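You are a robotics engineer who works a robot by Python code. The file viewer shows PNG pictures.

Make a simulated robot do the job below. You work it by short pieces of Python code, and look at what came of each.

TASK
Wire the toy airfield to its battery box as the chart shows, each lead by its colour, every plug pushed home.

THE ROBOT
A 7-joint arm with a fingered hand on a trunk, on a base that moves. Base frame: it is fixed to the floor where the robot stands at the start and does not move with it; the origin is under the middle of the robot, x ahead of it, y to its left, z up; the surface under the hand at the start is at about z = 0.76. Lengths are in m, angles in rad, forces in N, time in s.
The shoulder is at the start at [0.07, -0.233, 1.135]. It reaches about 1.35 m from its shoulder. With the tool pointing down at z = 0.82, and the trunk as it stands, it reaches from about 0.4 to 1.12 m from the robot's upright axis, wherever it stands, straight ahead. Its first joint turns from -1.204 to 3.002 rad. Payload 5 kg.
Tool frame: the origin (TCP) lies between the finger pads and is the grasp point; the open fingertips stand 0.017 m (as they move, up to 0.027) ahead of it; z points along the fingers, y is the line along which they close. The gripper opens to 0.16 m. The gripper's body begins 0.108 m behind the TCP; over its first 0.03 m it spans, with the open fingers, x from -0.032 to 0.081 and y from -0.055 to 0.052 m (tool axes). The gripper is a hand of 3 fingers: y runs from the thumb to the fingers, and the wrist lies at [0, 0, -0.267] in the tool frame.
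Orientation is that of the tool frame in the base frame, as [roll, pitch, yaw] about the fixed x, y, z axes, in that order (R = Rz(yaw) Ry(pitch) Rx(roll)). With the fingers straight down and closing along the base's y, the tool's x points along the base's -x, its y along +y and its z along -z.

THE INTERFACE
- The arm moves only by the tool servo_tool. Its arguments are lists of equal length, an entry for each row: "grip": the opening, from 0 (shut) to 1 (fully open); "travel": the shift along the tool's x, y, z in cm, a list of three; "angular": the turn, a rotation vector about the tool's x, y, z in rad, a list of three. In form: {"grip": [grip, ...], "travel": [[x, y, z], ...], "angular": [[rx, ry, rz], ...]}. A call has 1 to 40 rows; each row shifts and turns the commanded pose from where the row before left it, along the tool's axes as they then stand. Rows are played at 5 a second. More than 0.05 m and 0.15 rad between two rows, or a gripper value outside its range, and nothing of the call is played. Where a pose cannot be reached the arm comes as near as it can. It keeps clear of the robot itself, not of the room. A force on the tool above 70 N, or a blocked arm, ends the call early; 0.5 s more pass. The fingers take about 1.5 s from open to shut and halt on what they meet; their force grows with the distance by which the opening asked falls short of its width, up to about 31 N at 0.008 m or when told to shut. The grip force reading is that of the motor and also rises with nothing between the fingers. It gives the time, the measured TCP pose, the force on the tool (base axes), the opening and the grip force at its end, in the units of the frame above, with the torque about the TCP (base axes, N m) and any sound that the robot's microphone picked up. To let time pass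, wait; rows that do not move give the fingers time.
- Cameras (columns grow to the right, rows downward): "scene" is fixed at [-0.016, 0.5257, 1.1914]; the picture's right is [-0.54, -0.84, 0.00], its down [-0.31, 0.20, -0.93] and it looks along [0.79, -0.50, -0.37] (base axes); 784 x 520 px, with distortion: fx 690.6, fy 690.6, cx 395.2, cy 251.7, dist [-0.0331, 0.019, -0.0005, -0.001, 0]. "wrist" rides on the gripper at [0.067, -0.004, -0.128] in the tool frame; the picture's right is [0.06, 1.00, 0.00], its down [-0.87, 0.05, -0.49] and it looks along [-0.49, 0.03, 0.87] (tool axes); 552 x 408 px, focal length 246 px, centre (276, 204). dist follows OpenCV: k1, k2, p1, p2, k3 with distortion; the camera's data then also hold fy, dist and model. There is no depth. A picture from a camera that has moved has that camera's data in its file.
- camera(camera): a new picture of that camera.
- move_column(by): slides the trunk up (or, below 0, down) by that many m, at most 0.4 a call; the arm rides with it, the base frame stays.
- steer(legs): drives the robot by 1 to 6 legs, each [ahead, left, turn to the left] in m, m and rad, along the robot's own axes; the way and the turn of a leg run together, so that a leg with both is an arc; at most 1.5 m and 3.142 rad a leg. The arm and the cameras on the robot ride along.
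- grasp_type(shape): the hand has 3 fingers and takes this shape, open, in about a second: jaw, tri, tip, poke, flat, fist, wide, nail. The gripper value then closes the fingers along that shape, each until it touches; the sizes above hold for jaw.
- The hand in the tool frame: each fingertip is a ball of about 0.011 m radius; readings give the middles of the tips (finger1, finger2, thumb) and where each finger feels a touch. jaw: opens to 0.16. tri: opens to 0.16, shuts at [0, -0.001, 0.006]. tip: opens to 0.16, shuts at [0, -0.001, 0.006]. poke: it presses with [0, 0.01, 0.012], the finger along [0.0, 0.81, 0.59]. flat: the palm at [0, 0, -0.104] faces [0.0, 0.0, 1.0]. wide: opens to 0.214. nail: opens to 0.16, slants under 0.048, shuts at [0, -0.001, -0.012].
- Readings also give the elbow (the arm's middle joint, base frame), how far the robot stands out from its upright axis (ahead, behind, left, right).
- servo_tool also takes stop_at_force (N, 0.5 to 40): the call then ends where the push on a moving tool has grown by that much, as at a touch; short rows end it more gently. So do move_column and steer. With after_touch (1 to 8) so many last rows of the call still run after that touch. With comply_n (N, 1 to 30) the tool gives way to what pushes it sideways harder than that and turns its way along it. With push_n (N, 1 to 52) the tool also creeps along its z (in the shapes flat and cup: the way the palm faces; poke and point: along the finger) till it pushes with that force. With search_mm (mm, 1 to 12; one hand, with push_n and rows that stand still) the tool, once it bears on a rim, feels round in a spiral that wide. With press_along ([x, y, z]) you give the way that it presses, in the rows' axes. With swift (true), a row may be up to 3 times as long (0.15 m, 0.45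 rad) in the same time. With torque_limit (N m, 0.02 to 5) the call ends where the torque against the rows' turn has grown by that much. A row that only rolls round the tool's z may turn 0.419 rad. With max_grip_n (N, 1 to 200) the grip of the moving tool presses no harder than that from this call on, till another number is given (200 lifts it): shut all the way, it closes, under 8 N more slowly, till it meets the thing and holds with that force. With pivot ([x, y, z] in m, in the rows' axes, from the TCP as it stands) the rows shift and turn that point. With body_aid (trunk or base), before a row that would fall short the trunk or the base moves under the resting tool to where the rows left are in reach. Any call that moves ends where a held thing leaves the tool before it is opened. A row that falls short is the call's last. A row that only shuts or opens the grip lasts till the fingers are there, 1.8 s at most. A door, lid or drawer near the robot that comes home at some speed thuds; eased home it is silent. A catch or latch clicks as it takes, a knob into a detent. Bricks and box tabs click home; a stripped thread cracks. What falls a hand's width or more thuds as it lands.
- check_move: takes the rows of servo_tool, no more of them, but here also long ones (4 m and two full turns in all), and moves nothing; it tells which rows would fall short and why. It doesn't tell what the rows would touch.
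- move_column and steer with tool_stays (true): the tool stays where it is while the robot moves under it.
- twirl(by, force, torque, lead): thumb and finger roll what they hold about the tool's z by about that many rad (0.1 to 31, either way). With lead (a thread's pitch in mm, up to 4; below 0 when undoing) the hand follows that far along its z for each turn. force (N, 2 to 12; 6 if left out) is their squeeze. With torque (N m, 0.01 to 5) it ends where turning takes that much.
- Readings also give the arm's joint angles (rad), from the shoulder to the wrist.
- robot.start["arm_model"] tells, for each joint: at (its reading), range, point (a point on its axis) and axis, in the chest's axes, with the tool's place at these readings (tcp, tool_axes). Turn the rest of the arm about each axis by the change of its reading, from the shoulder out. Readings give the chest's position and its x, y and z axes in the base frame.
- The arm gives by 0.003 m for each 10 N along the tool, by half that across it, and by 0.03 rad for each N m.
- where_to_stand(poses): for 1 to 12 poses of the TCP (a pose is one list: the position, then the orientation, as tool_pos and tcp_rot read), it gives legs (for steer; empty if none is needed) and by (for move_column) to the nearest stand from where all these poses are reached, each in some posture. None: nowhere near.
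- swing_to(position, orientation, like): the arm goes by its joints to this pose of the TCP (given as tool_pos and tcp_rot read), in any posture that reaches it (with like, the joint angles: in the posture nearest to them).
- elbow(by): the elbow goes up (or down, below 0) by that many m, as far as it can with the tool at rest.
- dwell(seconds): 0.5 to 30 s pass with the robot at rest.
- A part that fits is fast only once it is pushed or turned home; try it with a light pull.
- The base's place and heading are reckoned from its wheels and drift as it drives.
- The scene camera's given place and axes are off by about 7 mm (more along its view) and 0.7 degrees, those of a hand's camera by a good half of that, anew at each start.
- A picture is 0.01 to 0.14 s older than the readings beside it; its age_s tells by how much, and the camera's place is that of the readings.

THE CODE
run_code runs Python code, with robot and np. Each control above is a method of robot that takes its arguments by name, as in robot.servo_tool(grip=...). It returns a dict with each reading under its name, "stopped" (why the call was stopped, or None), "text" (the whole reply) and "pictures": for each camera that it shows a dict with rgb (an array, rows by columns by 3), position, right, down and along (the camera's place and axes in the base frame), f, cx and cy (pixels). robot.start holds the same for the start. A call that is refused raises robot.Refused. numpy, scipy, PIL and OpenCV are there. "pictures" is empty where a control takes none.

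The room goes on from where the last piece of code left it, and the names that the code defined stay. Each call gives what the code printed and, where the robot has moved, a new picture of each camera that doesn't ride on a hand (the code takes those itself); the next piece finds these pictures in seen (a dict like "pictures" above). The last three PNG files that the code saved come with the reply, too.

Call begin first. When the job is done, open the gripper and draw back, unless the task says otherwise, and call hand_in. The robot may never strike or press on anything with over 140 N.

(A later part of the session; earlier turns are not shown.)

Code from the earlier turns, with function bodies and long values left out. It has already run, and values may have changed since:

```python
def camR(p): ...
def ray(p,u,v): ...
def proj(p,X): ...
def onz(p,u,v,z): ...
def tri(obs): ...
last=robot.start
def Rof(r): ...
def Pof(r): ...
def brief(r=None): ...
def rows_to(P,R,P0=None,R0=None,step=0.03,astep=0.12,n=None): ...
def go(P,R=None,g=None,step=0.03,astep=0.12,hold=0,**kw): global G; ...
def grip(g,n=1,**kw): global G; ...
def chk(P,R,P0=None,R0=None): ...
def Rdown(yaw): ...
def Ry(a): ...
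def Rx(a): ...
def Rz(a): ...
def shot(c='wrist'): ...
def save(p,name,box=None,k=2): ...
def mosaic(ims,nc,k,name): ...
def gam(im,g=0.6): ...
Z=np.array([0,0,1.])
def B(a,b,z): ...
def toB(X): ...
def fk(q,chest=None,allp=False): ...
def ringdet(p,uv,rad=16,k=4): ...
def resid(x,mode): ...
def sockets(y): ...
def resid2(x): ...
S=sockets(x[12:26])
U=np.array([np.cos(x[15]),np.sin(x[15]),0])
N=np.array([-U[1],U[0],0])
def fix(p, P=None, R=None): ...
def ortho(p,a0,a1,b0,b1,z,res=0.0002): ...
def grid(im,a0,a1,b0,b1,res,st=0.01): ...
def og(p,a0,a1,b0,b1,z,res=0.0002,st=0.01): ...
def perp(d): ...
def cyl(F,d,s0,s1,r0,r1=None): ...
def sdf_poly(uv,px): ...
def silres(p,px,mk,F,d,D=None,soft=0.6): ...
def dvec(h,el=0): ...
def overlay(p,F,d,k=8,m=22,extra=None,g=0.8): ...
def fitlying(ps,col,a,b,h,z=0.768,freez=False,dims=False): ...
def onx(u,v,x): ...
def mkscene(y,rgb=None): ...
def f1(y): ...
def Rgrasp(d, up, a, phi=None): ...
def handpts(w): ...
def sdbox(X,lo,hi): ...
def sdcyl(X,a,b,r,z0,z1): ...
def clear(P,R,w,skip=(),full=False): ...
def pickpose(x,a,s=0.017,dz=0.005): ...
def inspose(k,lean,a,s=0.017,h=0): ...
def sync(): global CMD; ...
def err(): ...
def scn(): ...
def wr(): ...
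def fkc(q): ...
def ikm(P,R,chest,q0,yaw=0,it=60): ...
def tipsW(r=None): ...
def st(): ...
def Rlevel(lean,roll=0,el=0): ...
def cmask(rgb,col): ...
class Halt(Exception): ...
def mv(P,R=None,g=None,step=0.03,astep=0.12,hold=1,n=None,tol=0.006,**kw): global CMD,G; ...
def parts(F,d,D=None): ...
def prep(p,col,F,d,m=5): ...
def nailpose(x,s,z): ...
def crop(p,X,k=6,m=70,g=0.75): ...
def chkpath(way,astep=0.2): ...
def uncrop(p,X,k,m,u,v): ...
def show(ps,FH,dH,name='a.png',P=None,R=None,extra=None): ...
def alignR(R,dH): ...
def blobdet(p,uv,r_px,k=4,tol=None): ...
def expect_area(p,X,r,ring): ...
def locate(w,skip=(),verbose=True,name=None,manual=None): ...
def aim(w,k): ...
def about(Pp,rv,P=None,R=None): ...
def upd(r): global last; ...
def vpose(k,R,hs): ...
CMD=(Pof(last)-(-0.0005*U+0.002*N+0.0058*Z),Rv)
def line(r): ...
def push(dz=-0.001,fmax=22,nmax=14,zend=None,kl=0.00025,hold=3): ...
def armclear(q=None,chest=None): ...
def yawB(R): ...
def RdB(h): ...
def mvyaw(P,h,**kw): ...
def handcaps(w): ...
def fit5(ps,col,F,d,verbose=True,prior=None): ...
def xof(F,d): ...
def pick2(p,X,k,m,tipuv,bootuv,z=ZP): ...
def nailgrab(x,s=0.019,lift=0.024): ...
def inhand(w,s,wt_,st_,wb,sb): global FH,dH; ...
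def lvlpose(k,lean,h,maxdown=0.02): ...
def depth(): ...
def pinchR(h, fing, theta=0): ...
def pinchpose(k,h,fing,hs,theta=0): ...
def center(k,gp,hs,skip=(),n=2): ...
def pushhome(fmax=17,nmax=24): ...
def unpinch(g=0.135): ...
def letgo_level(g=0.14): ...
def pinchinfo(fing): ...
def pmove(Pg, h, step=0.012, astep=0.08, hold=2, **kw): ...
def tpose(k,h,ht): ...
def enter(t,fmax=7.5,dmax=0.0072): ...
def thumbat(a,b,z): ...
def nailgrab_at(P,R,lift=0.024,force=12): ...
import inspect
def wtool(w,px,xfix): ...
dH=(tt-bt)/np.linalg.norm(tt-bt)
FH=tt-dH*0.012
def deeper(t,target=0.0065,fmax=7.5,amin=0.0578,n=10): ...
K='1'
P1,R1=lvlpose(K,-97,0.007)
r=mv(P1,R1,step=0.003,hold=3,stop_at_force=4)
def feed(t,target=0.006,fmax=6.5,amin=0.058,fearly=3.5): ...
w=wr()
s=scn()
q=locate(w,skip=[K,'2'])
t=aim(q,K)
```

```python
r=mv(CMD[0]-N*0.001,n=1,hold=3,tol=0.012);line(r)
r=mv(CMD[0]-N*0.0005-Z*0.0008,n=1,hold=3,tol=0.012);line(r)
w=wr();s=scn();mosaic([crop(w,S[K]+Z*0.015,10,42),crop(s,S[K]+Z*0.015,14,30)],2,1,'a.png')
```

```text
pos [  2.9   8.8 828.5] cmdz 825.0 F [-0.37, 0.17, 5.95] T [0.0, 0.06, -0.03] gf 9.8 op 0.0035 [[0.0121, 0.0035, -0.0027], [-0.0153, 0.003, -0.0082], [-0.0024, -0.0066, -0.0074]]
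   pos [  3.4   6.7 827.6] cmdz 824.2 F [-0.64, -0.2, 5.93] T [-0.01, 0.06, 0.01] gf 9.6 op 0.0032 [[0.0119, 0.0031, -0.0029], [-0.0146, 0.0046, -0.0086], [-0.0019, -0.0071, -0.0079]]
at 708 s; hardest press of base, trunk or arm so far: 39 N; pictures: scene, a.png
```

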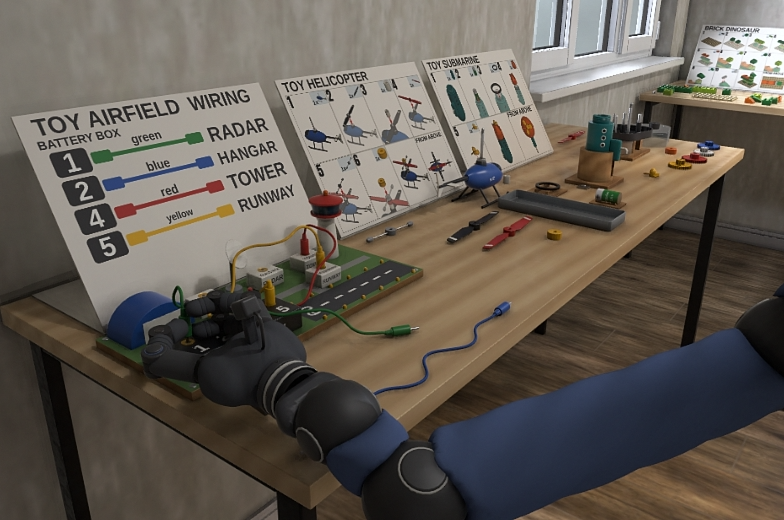

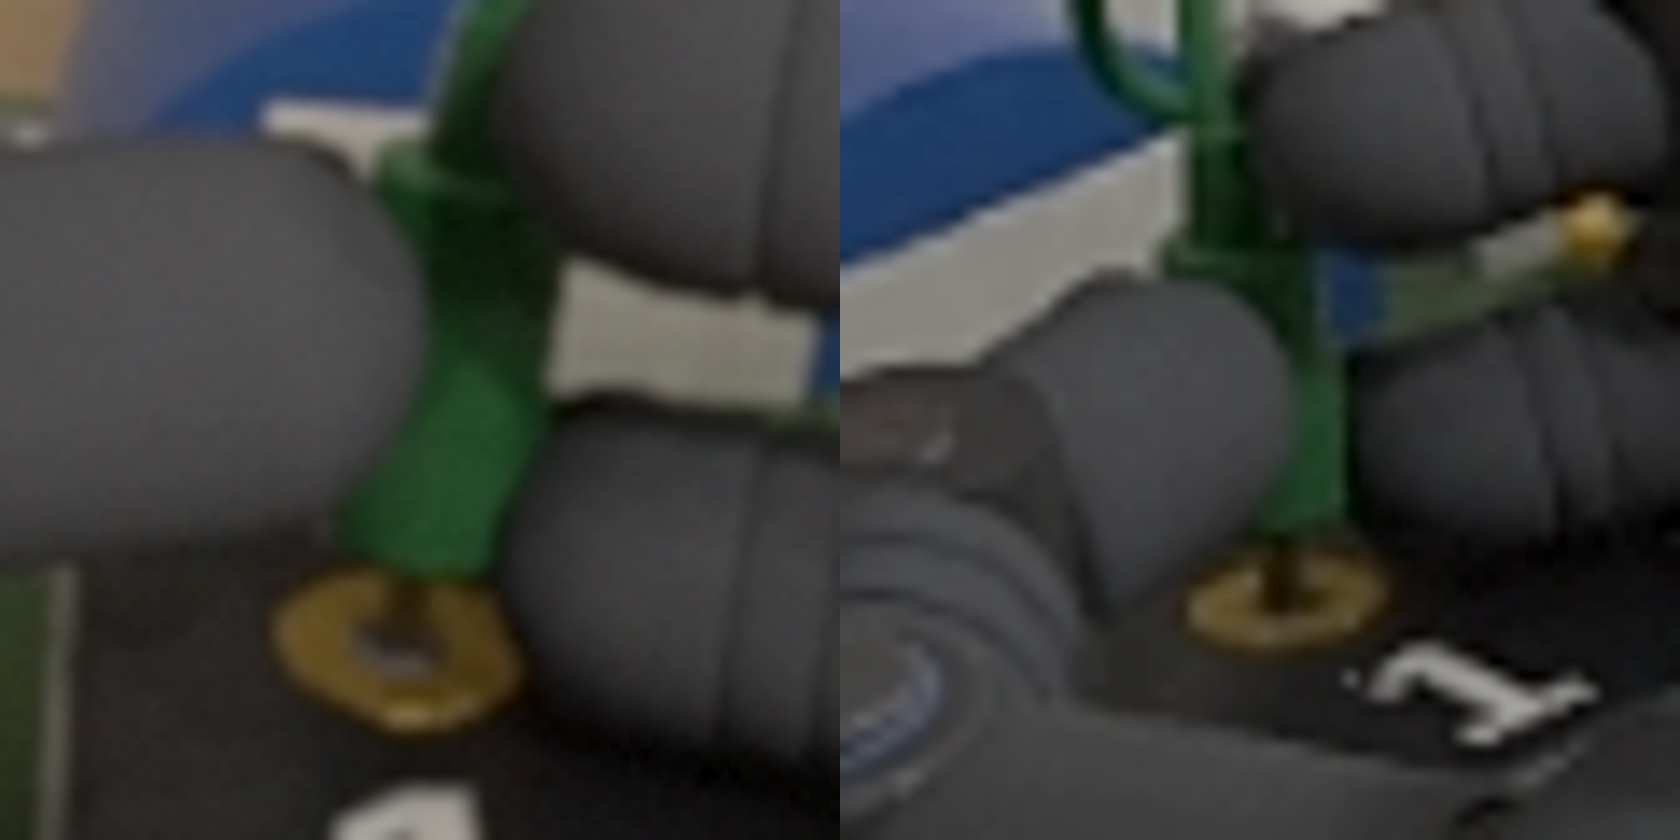

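```python
r=mv(CMD[0]-N*0.0003-Z*0.001,n=1,hold=3,tol=0.012);line(r)
if r['mean force'][2]<6.8:
    r=mv(CMD[0]-Z*0.0007,n=1,hold=3,tol=0.012);line(r)
w=wr();s=scn();mosaic([crop(w,S[K]+Z*0.015,10,42),crop(s,S[K]+Z*0.015,14,30)],2,1,'a.png')
F=np.array(last['mean force'])
r=mv(CMD[0]+Z*min(0.004,max(0,F[2]-1)*0.0005),n=1,hold=2,tol=0.012);line(r)
r=grip(0.14,3);line(r)
w=wr();s=scn();mosaic([crop(w,S[K]+Z*0.015,10,42),crop(s,S[K]+Z*0.015,14,30)],2,1,'b.png')
```

```text
pos [  4.3   6.5 825.6] cmdz 823.2 F [0.63, 0.15, 7.49] T [-0.07, 0.04, 0.02] gf 9.4 op 0.0028 [[0.0121, 0.0031, -0.0027], [-0.0173, 0.0069, -0.0102], [-0.0032, -0.0062, -0.0069]]
   pos [  4.6   5.9 826.1] cmdz 826.4 F [0.22, 1.25, -0.57] T [0.02, -0.03, 0.0] gf 7.1 op 0.0027 [[0.013, 0.003, -0.0034], [-0.016, 0.0052, -0.0089], [-0.0024, -0.0063, -0.0055]]
   pos [  3.4   6.  826.5] cmdz 826.4 F [0.0, -0.05, -0.52] T [-0.02, -0.02, -0.01] gf 0.1 op 0.0217 None
at 712 s; hardest press of base, trunk or arm so far: 39 N; pictures: scene, a.png, b.png
```

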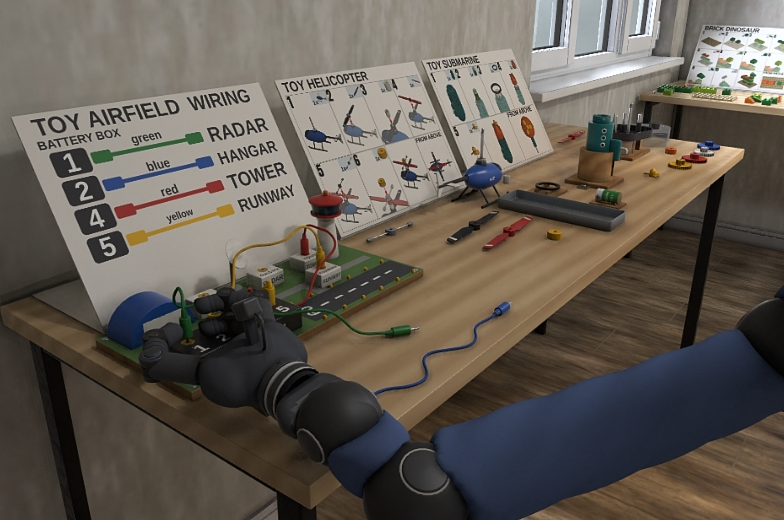

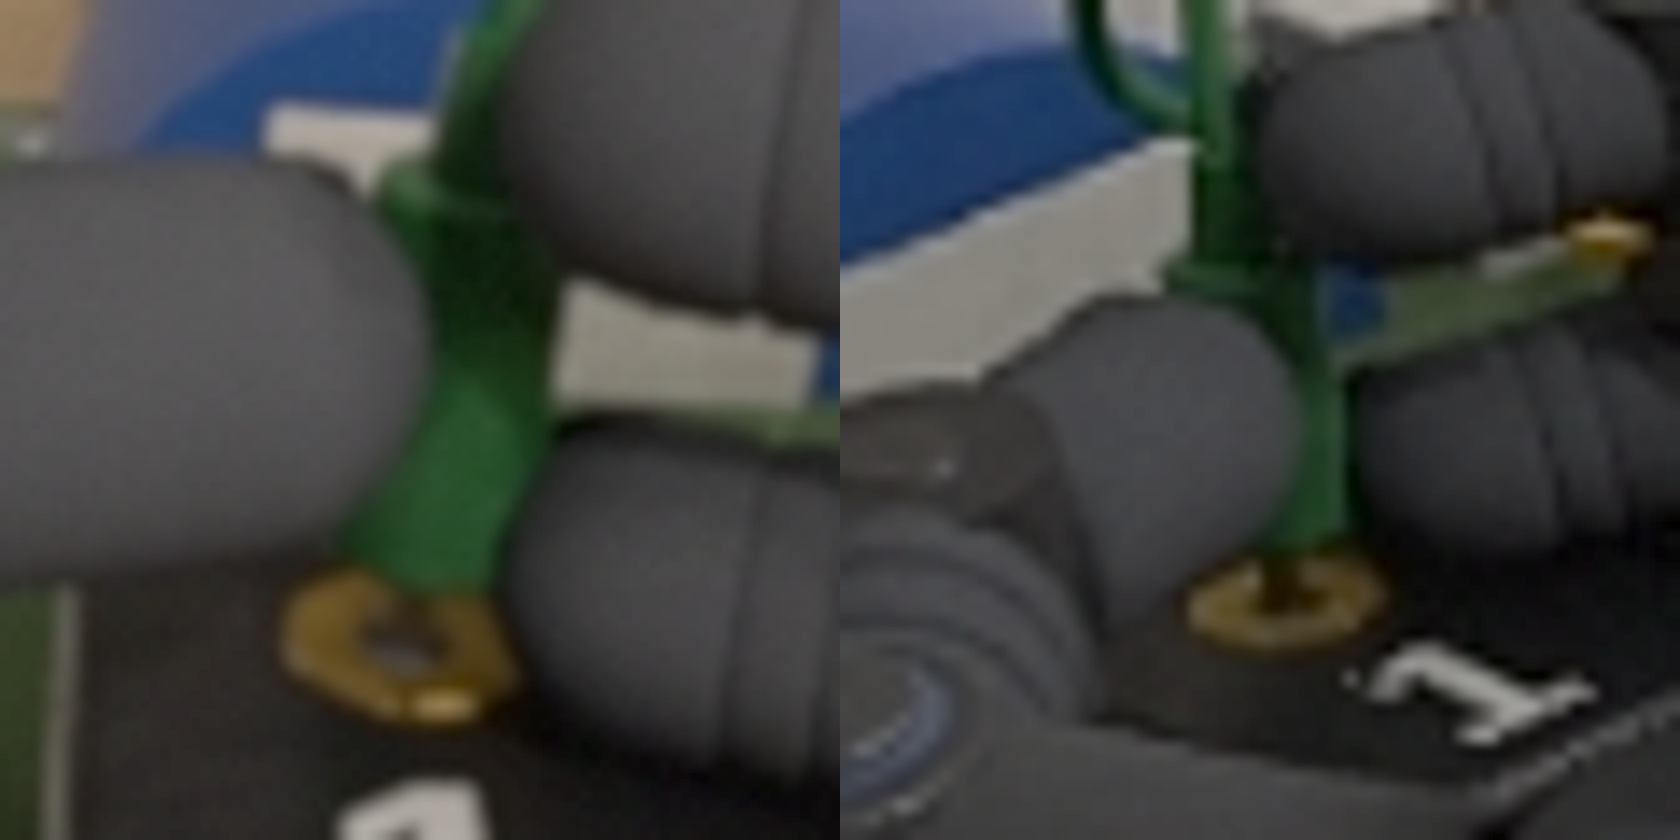

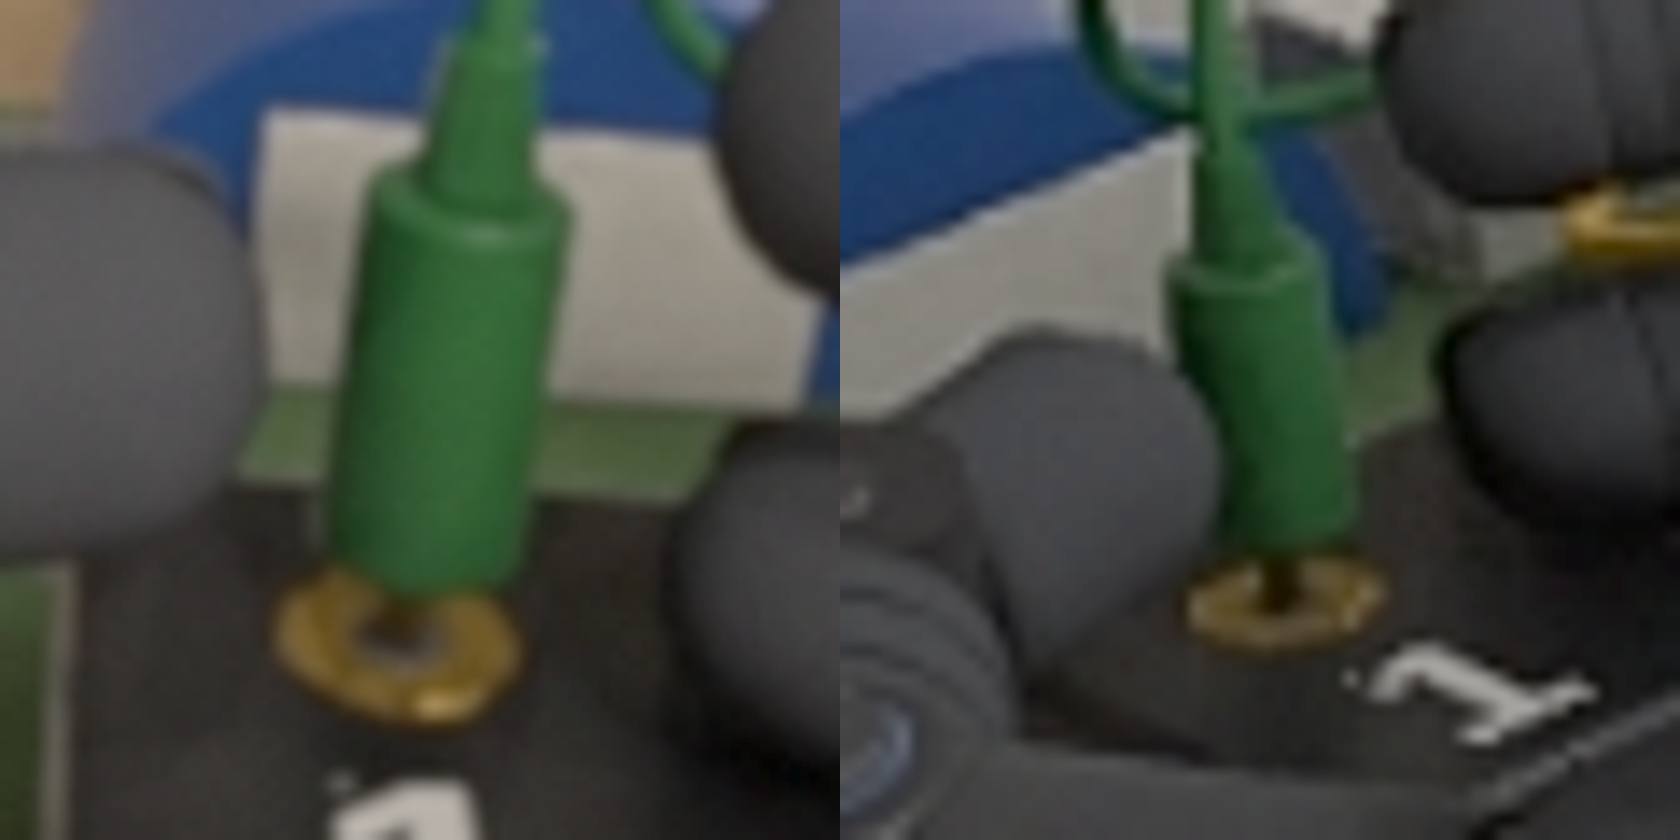

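```python
r=mv(CMD[0]-CMD[1][:,2]*0.028+Z*0.008,step=0.008,hold=1,stop_at_force=5);line(r)
r=mv(CMD[0]-CMD[1][:,2]*0.01+Z*0.035,step=0.01,hold=2,stop_at_force=5);line(r)
w=wr();s=scn();save(w,'w.png');save(s,'s.png')
```

```text
pos [ -1.1 -23.4 833.5] cmdz 833.9 F [0.3, -0.3, -0.4] T [0.01, 0.0, -0.01] gf 0.1 op 0.0217 None
   pos [ -3.  -31.8 869.1] cmdz 868.7 F [0.12, 0.02, 0.51] T [0.0, 0.03, -0.02] gf 0.0 op 0.0217 None
at 715 s; hardest press of base, trunk or arm so far: 39 N; pictures: scene, w.png, s.png
```

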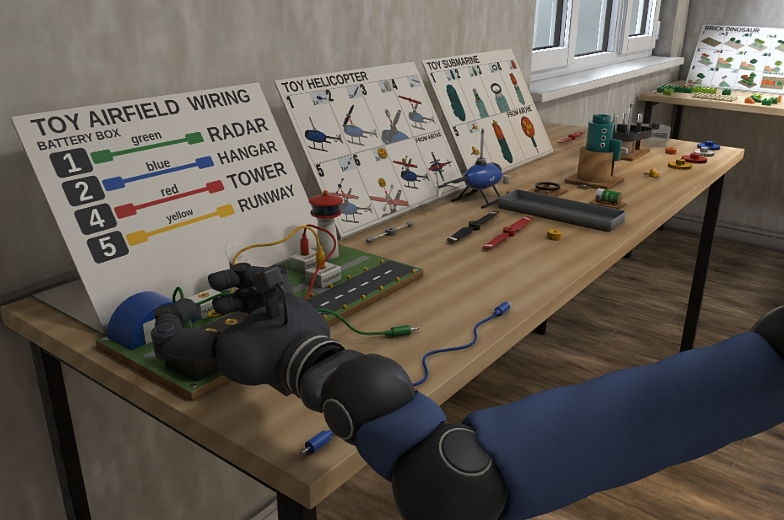

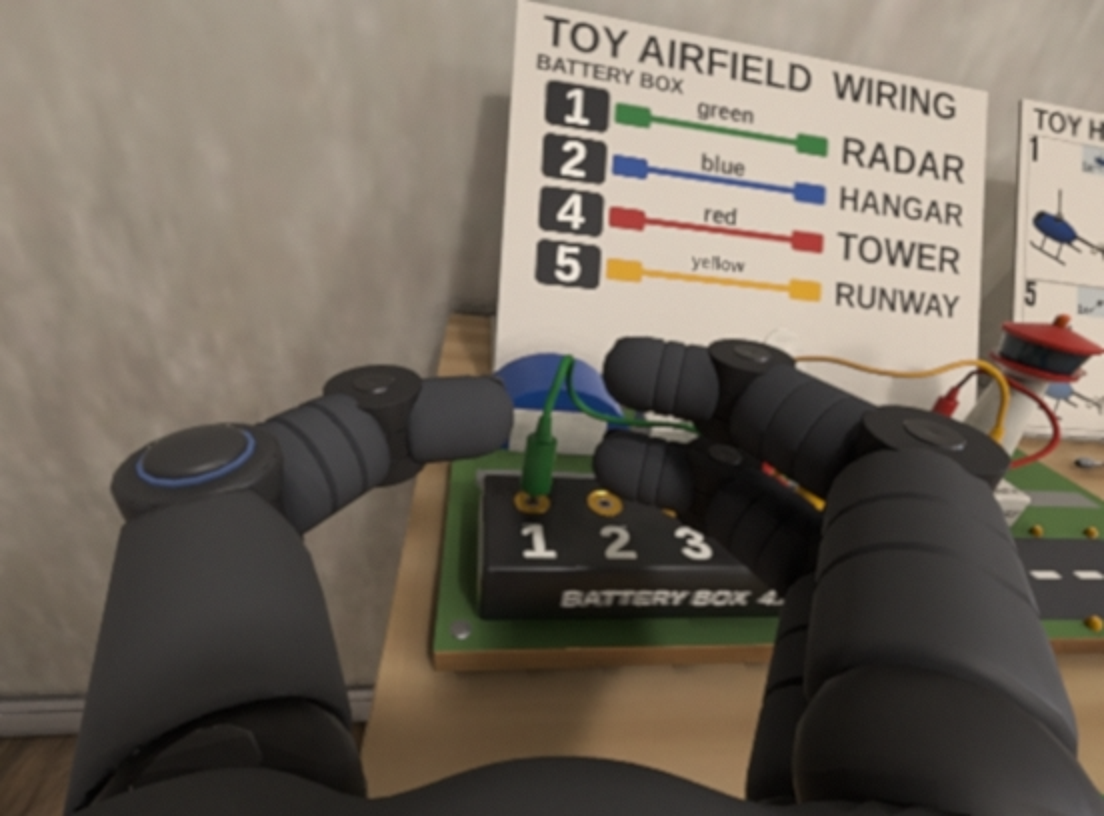

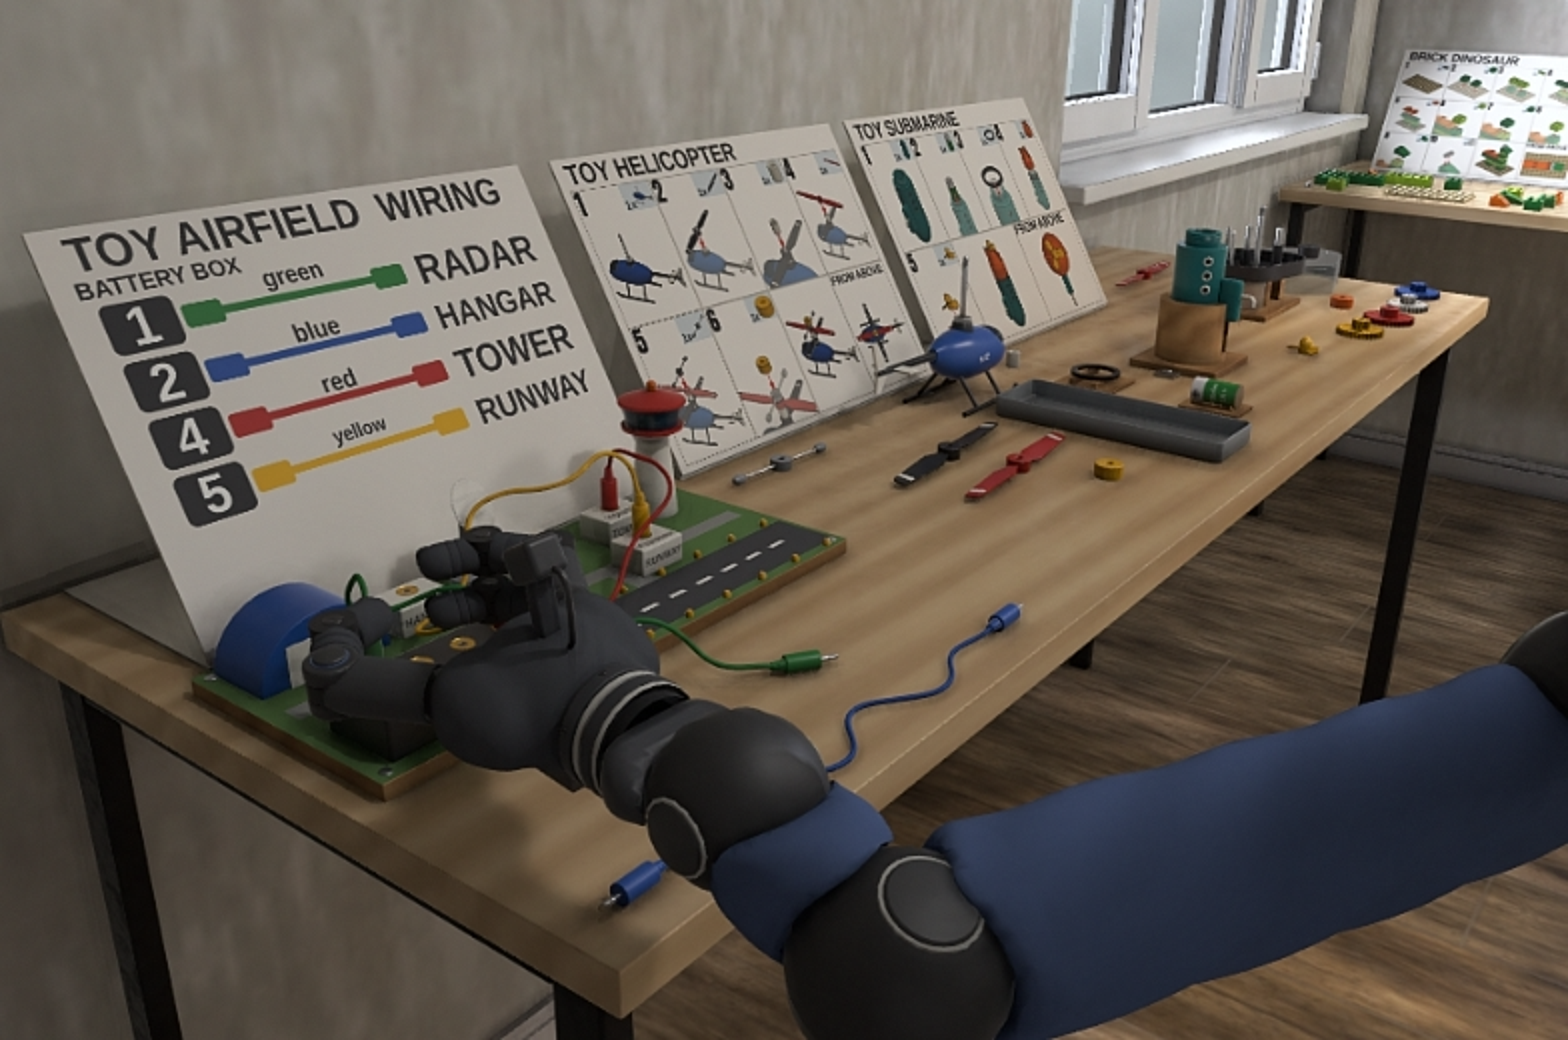

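```python
way=[(B(.02,-.05,.92),Rlevel(np.radians(-88))),(B(.12,-.08,.96),Rlevel(np.radians(-70))),(B(.12,-.08,.97),RdB(-np.pi+0.5))]
print(chkpath(way,astep=0.1))
for P,R in way: r=mv(P,R,astep=0.11,step=0.02,hold=0)
upd(robot.grasp_type(shape='tip'));MODE='tip';G=1.0;grip(0.13,2)
r=mv(B(.13,.0,.97),RdB(np.radians(-170)),hold=3)
w=wr();s=scn();save(w,'w.png');save(s,'s.png')
for fing_,hs_ in ((1,[-195,-185,-175,-10,0,10,20,30,45]),(-1,[-190,-170,-15,0,15,30,45])):
  for h in hs_:
    for th in (0,15):
        P,R,gp_=pinchpose('RADAR',np.radians(h),fing_,0.0175,np.radians(th));c=clear(P,R,0.012,skip=['boxRADAR']);c2=clear(P,R,0.018,skip=['boxRADAR'])
        print(fing_,h,th,list(c.items())[:3],list(c2.items())[:1])
```

```text
(28, 'every row is in reach')
1 -195 0 [('dish', (19.0, 0)), ('board', (28.4, 6)), ('mast', (30.6, 0))] [('dish', (20.9, 0))]
1 -195 15 [('dish', (15.2, 1)), ('board', (27.8, 6)), ('mast', (30.6, 0))] [('dish', (17.6, 1))]
1 -185 0 [('dish', (15.4, 0)), ('mast', (27.3, 0)), ('board', (28.4, 6))] [('dish', (17.1, 0))]
1 -185 15 [('dish', (10.4, 1)), ('mast', (26.0, 1)), ('board', (27.8, 6))] [('dish', (12.4, 1))]
1 -175 0 [('dish', (11.5, 0)), ('mast', (24.1, 0)), ('board', (28.4, 6))] [('dish', (12.8, 0))]
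1 -175 15 [('dish', (5.4, 1)), ('mast', (21.1, 1)), ('board', (27.8, 6))] [('dish', (7.1, 1))]
1 -10 0 [('dish', (-1.8, 3)), ('mast', (11.9, 3)), ('board', (28.4, 6))] [('dish', (0.0, 3))]
1 -10 15 [('dish', (-2.5, 3)), ('mast', (12.4, 3)), ('board', (27.8, 6))] [('dish', (-1.3, 3))]
1 0 0 [('dish', (3.5, 3)), ('mast', (16.6, 3)), ('board', (28.4, 6))] [('dish', (5.6, 3))]
1 0 15 [('dish', (1.8, 3)), ('mast', (16.9, 3)), ('board', (27.8, 6))] [('dish', (3.5, 3))]
1 10 0 [('dish', (7.9, 7)), ('mast', (21.1, 6)), ('board', (28.4, 6))] [('dish', (9.2, 6))]
1 10 15 [('dish', (6.2, 3)), ('mast', (21.0, 6)), ('board', (27.8, 6))] [('dish', (8.2, 3))]
1 20 0 [('dish', (2.8, 7)), ('mast', (17.9, 6)), ('board', (28.4, 6))] [('dish', (3.9, 7))]
1 20 15 [('dish', (6.9, 6)), ('mast', (17.7, 6)), ('board', (27.8, 6))] [('dish', (7.6, 6))]
1 30 0 [('dish', (-2.4, 7)), ('mast', (13.3, 7)), ('board', (28.4, 6))] [('dish', (-1.8, 7))]
1 30 15 [('dish', (2.8, 6)), ('mast', (14.8, 6)), ('board', (27.8, 6))] [('dish', (3.1, 6))]
1 45 0 [('dish', (-9.9, 7)), ('mast', (6.3, 7)), ('board', (28.4, 6))] [('dish', (-10.2, 7))]
1 45 15 [('dish', (-5.0, 7)), ('mast', (10.2, 7)), ('board', (27.8, 6))] [('dish', (-5.0, 7))]
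-1 -190 0 [('dish', (6.8, 0)), ('mast', (16.8, 0)), ('board', (28.4, 6))] [('dish', (9.0, 0))]
-1 -190 15 [('dish', (2.9, 7)), ('mast', (17.1, 0)), ('board', (22.7, 0))] [('dish', (4.6, 7))]
-1 -170 0 [('dish', (-3.7, 0)), ('mast', (7.7, 0)), ('board', (28.4, 6))] [('dish', (-2.0, 0))]
-1 -170 15 [('dish', (-3.9, 1)), ('mast', (8.3, 0)), ('board', (22.7, 0))] [('dish', (-1.4, 1))]
-1 -15 0 [('dish', (8.7, 3)), ('mast', (24.0, 3)), ('board', (28.4, 6))] [('dish', (9.8, 3))]
-1 -15 15 [('dish', (11.4, 3)), ('board', (22.7, 0)), ('mast', (23.9, 3))] [('dish', (12.4, 3))]
-1 0 0 [('dish', (14.8, 3)), ('board', (28.4, 6)), ('mast', (28.9, 3))] [('dish', (16.4, 3))]
-1 0 15 [('dish', (16.2, 3)), ('plugRUNWAY', (19.5, 1)), ('board', (22.7, 0))] [('dish', (17.6, 3))]
-1 15 0 [('dish', (19.3, 7)), ('board', (28.4, 6)), ('boxTOWER', (30.5, 0))] [('dish', (20.3, 7))]
-1 15 15 [('plugRUNWAY', (17.0, 1)), ('dish', (20.6, 3)), ('board', (22.7, 0))] [('plugRUNWAY', (15.2, 1))]
-1 30 0 [('dish', (12.3, 7)), ('mast', (27.8, 7)), ('board', (28.4, 6))] [('dish', (12.7, 7))]
-1 30 15 [('dish', (17.1, 6)), ('board', (22.7, 0)), ('plugRUNWAY', (23.4, 2))] [('dish', (17.0, 6))]
-1 45 0 [('dish', (4.7, 7)), ('mast', (20.2, 7)), ('board', (28.4, 6))] [('dish', (4.5, 7))]
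-1 45 15 [('dish', (11.2, 6)), ('plugTOWER', (17.8, 1)), ('board', (22.7, 0))] [('dish', (10.5, 6))]
at 728 s; hardest press of base, trunk or arm so far: 39 N; pictures: scene, w.png, s.png
```

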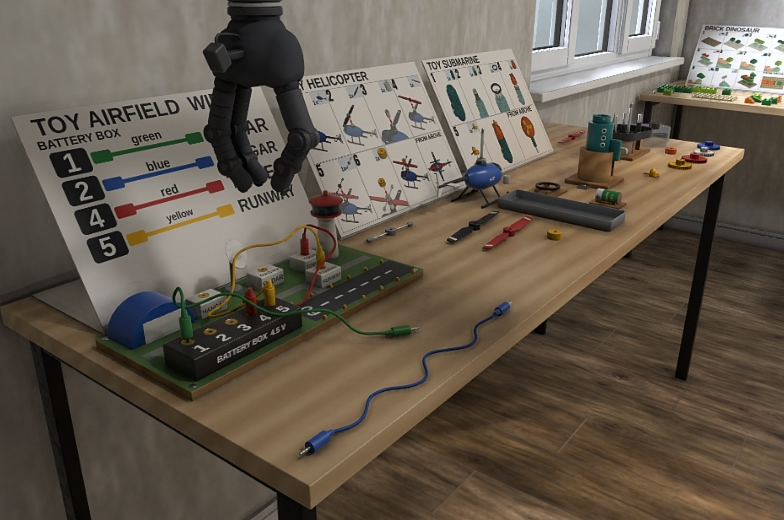

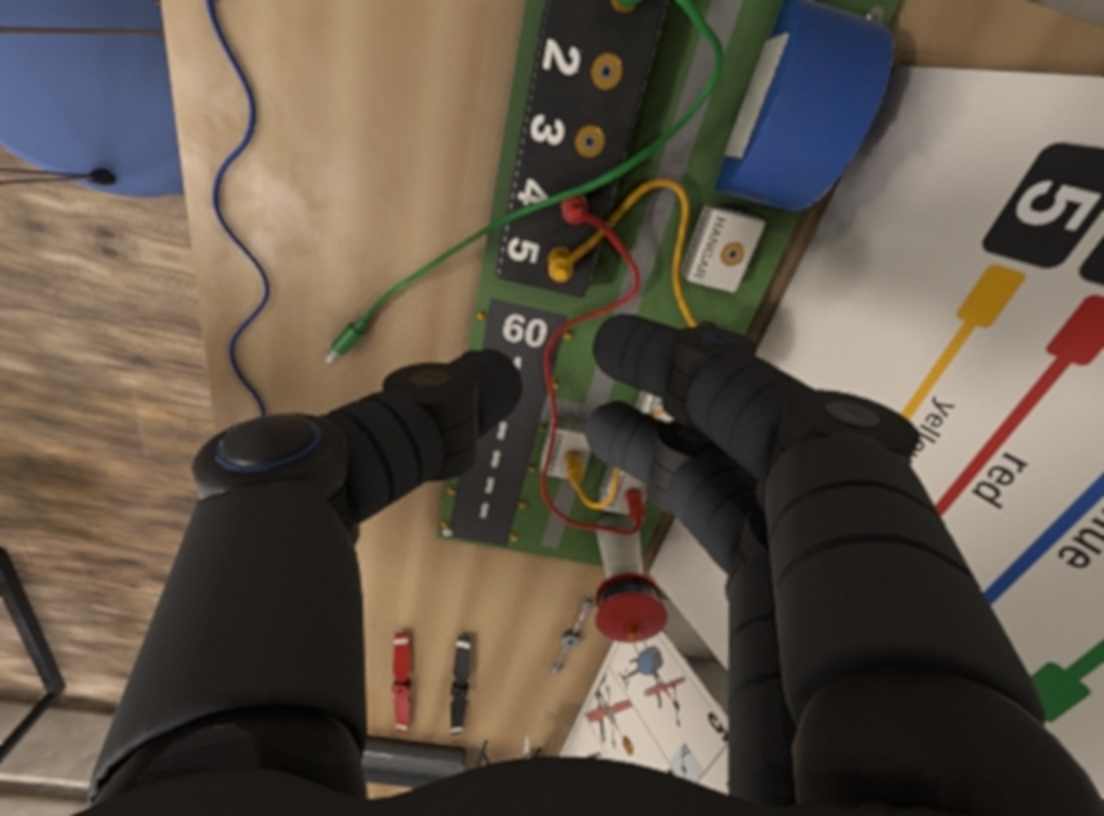

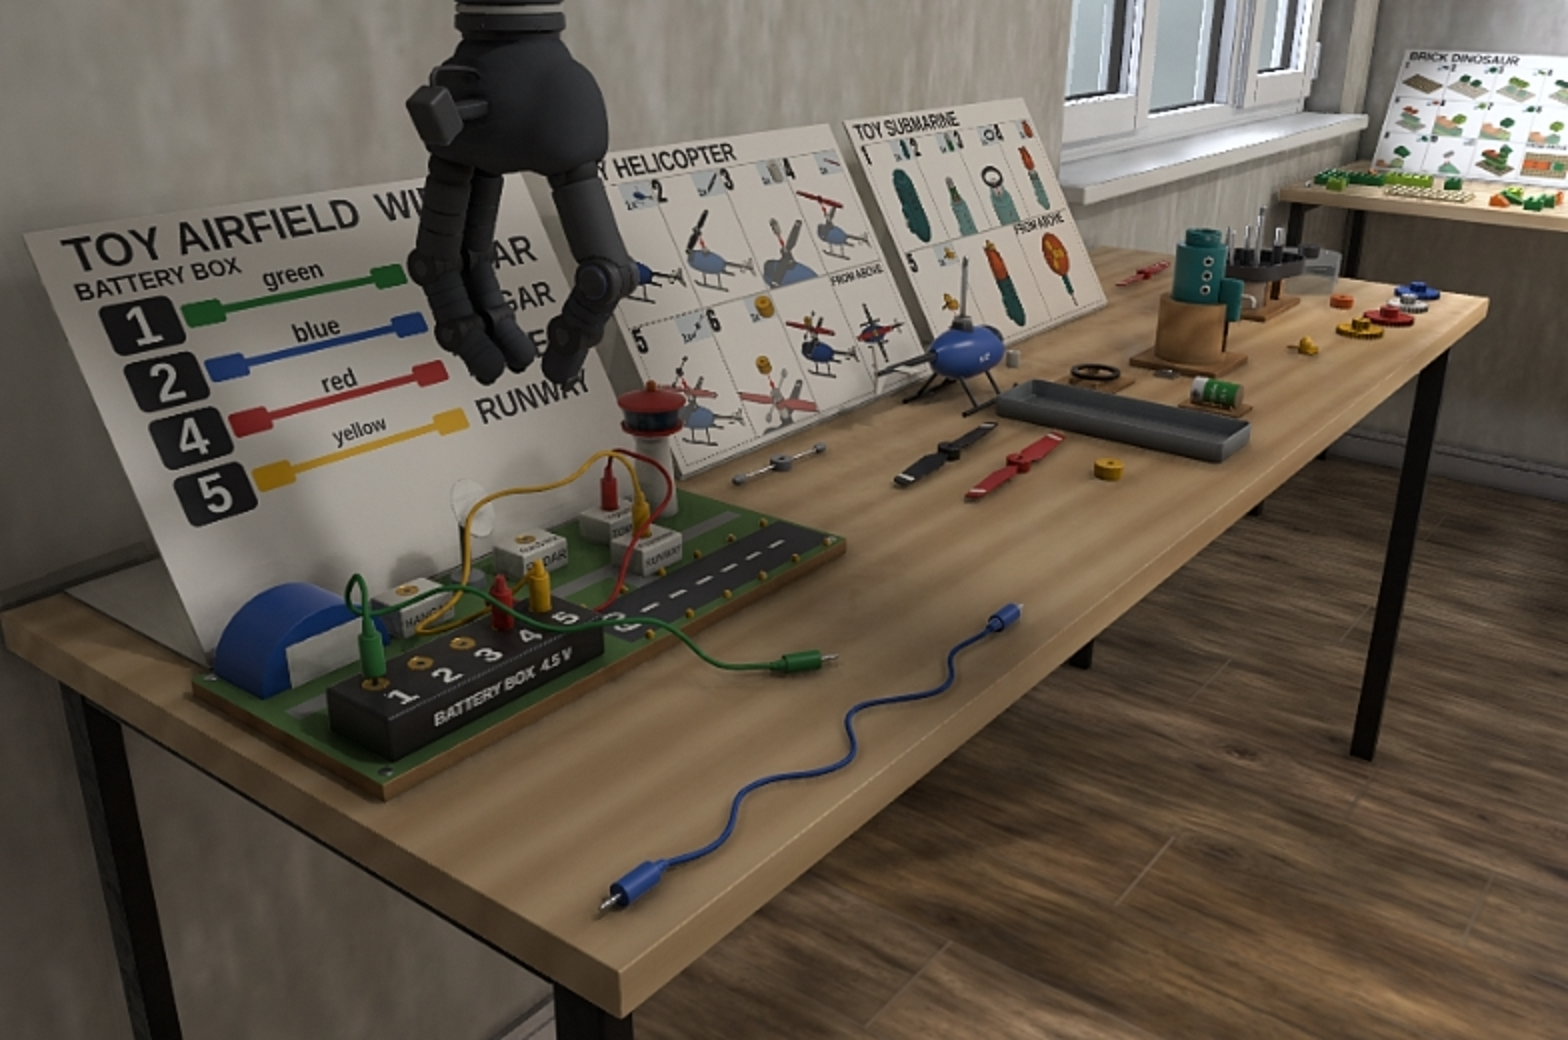

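```python
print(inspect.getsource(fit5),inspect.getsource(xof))
s0=s
fing=1;TH_=np.radians(15);h=np.radians(20);gap=0.0083;hs=gap+0.0175
P,R,gp=pinchpose(K,h,fing,hs,TH_);print(clear(P,R,0.021))
mvyaw(P+Z*0.13,h)
r=mv(P+Z*0.075,R,step=0.015,hold=3);line(r)
w=wr();s=scn();q=locate(w,skip=[K]);save(w,'w.png');mosaic([crop(w,S[K]+Z*0.02,10,42),crop(s,S[K]+Z*0.02,12,35)],2,1,'a.png')
```

```text
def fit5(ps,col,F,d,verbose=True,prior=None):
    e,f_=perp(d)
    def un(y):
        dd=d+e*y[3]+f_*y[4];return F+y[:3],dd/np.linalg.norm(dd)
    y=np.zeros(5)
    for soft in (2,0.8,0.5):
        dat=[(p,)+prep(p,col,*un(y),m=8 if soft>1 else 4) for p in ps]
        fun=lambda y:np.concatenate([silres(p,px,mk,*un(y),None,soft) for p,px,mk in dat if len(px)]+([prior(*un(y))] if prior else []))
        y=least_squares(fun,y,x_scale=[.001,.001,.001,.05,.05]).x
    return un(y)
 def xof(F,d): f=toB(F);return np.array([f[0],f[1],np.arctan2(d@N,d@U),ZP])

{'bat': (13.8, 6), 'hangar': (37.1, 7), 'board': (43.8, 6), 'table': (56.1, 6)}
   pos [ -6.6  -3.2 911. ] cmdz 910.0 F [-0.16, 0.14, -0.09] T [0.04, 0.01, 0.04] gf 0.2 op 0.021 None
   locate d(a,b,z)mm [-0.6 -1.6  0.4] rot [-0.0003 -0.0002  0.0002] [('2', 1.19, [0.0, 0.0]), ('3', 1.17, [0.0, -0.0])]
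at 736 s; hardest press of base, trunk or arm so far: 39 N; pictures: scene, w.png, a.png
```

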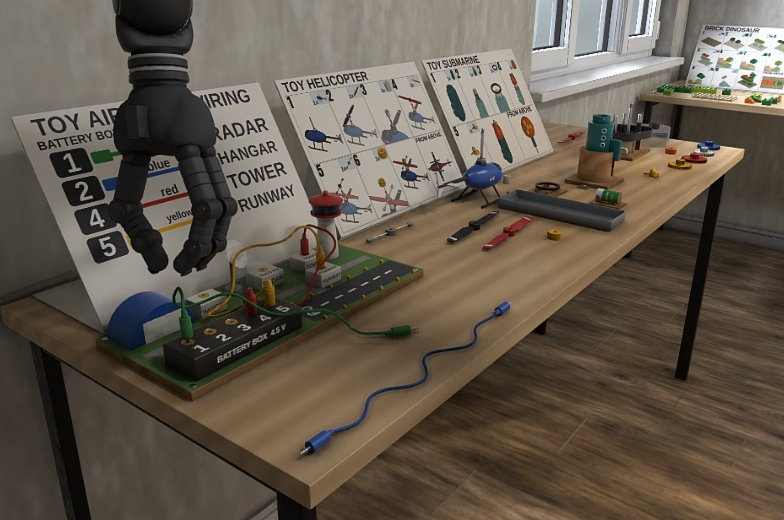

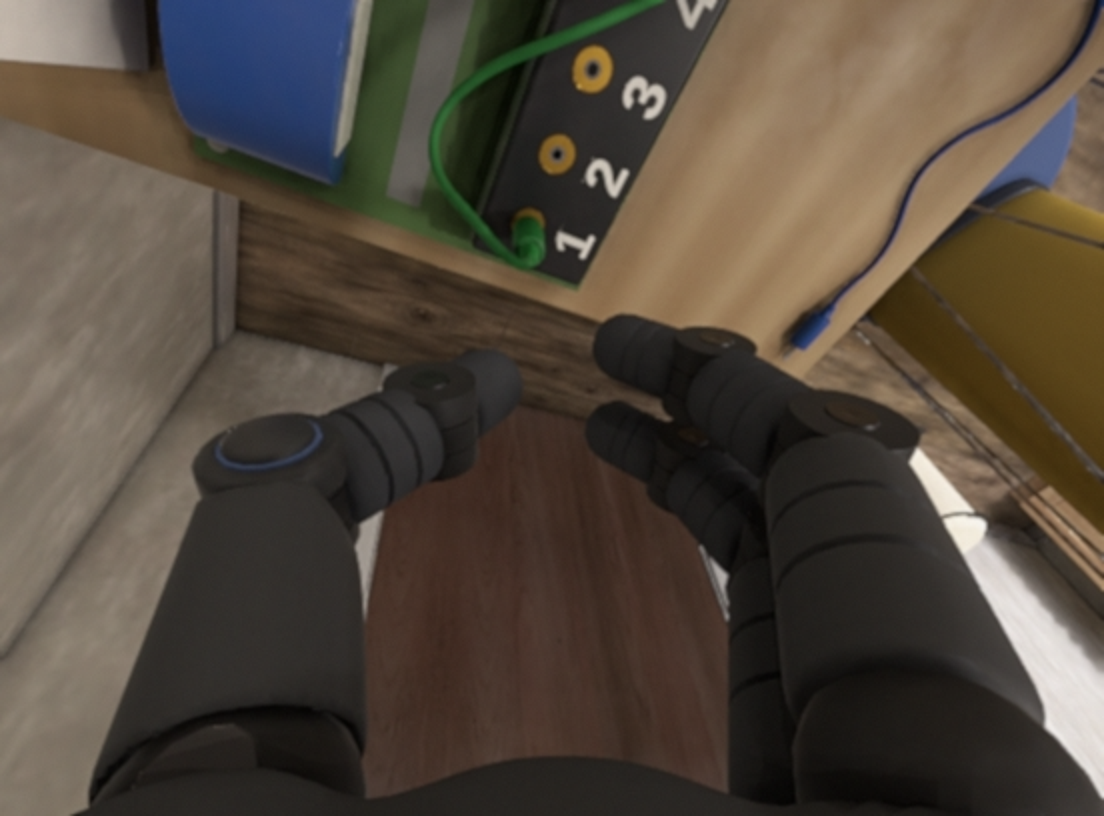

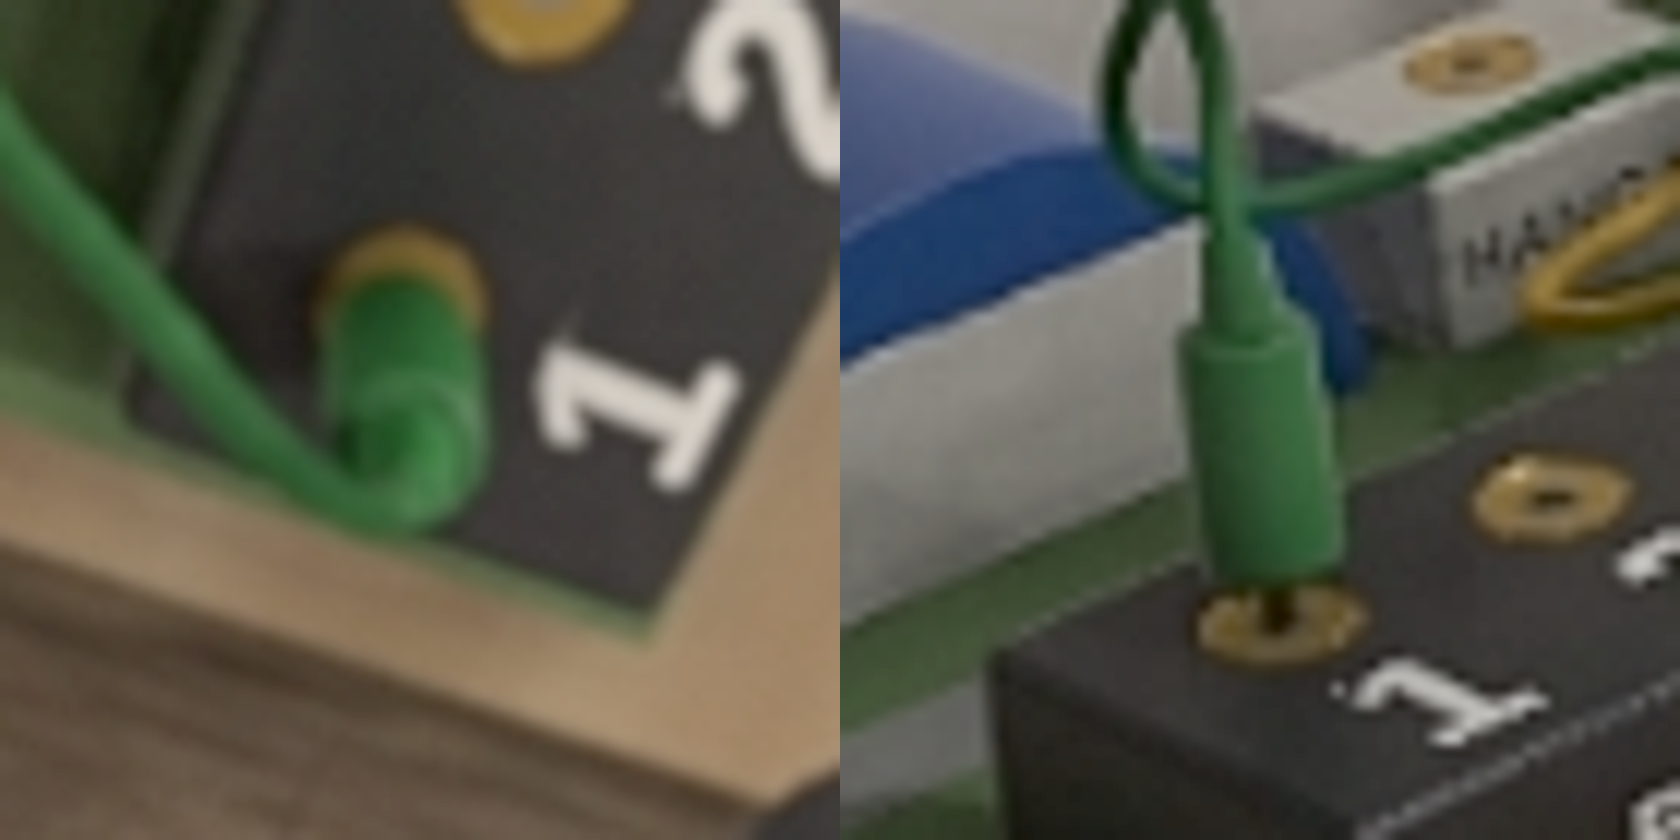

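```python
C=S[K]+Z*0.02
def tri2(w,s,C,pw,ps,kw=(10,42),ks=(12,35),q=None):
    return tri([(q or w,*uncrop(w,C,*kw,*pw)),(s,*uncrop(s,C,*ks,*ps))])
top,e1=tri2(w,s,C,(407,450),(407,338),q=q);ring,e2=tri2(w,s,C,(400,315),(442,622),q=q)
print(toB(top),e1,toB(ring),e2);v=top-ring;print(np.array([v@U,v@N,v[2]])*1000)
```

```text
[-0.      0.0018  0.8317] [0.0002 0.0002] [-0.0004  0.0002  0.8022] [0.0003 0.0003]
[ 0.3878  1.6558 29.508 ]
at 736 s; hardest press of base, trunk or arm so far: 39 N; pictures: none, as the robot has not moved
```

```python
def centerX(X,gp,skip=(),n=3):
    for i in range(n):
        w=wr();q=locate(w,skip=list(skip),verbose=(i==0));c=q['R'].T@(X-q['tcp'])-gp;print('   off',(c*1000).round(1))
        if np.abs(c[:2]).max()<0.0007 and abs(c[2])<0.0013: break
        if np.linalg.norm(c)>0.006: raise Halt('big offset')
        if i<n-1: mv(CMD[0]+CMD[1]@c*0.9,step=0.003,hold=3)
    return q
gap=0.007;hs=gap+0.0175;X=S[K]+Z*hs+U*0.0003+N*0.0013
P=X-R@gp
r=mv(P+Z*0.03,R,step=0.008,hold=1,stop_at_force=3);line(r)
w=wr();save(w,'w.png')
r=mv(P+Z*0.008,R,step=0.004,hold=2,stop_at_force=3);line(r)
q=centerX(X-0*Z+Z*0.008,gp,skip=[K],n=2)
r=mv(CMD[0]-Z*0.008,step=0.003,hold=3,stop_at_force=3);line(r)
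q=centerX(X,gp,skip=[K])
s=scn();mosaic([crop(q,S[K]+Z*0.02,8,52),crop(s,S[K]+Z*0.02,12,35)[:832,:832]],2,1,'a.png')
```

```text
pos [ -6.4  -3.6 863.9] cmdz 863.7 F [-0.3, 0.0, -0.5] T [0.02, 0.0, 0.0] gf 0.1 op 0.021 None
   pos [ -5.7  -1.6 843.2] cmdz 841.7 F [0.21, -0.35, 0.33] T [-0.02, 0.03, 0.0] gf 0.2 op 0.021 None
   locate d(a,b,z)mm [ 0.4 -0.4  0.3] rot [-0.0001  0.     -0.0001] [('2', 1.14, [0.0, 0.1]), ('3', 1.04, [-0.0, -0.0])]
   off [ 0.4 -1.4  0.4]
   off [ 0.6  0.  -0.7]
   pos [ -5.6   0.2 833.2] cmdz 833.1 F [0.18, 0.06, -0.08] T [0.01, 0.01, 0.04] gf 0.1 op 0.021 None
   locate d(a,b,z)mm [ 0.1 -1.   0.3] rot [-0.0001 -0.0001 -0.0003] [('2', 1.15, [0.1, 0.1]), ('3', 1.04, [-0.1, -0.1])]
   off [ 0.2 -0.3 -0.6]
at 742 s; hardest press of base, trunk or arm so far: 39 N; pictures: scene, w.png, a.png
```

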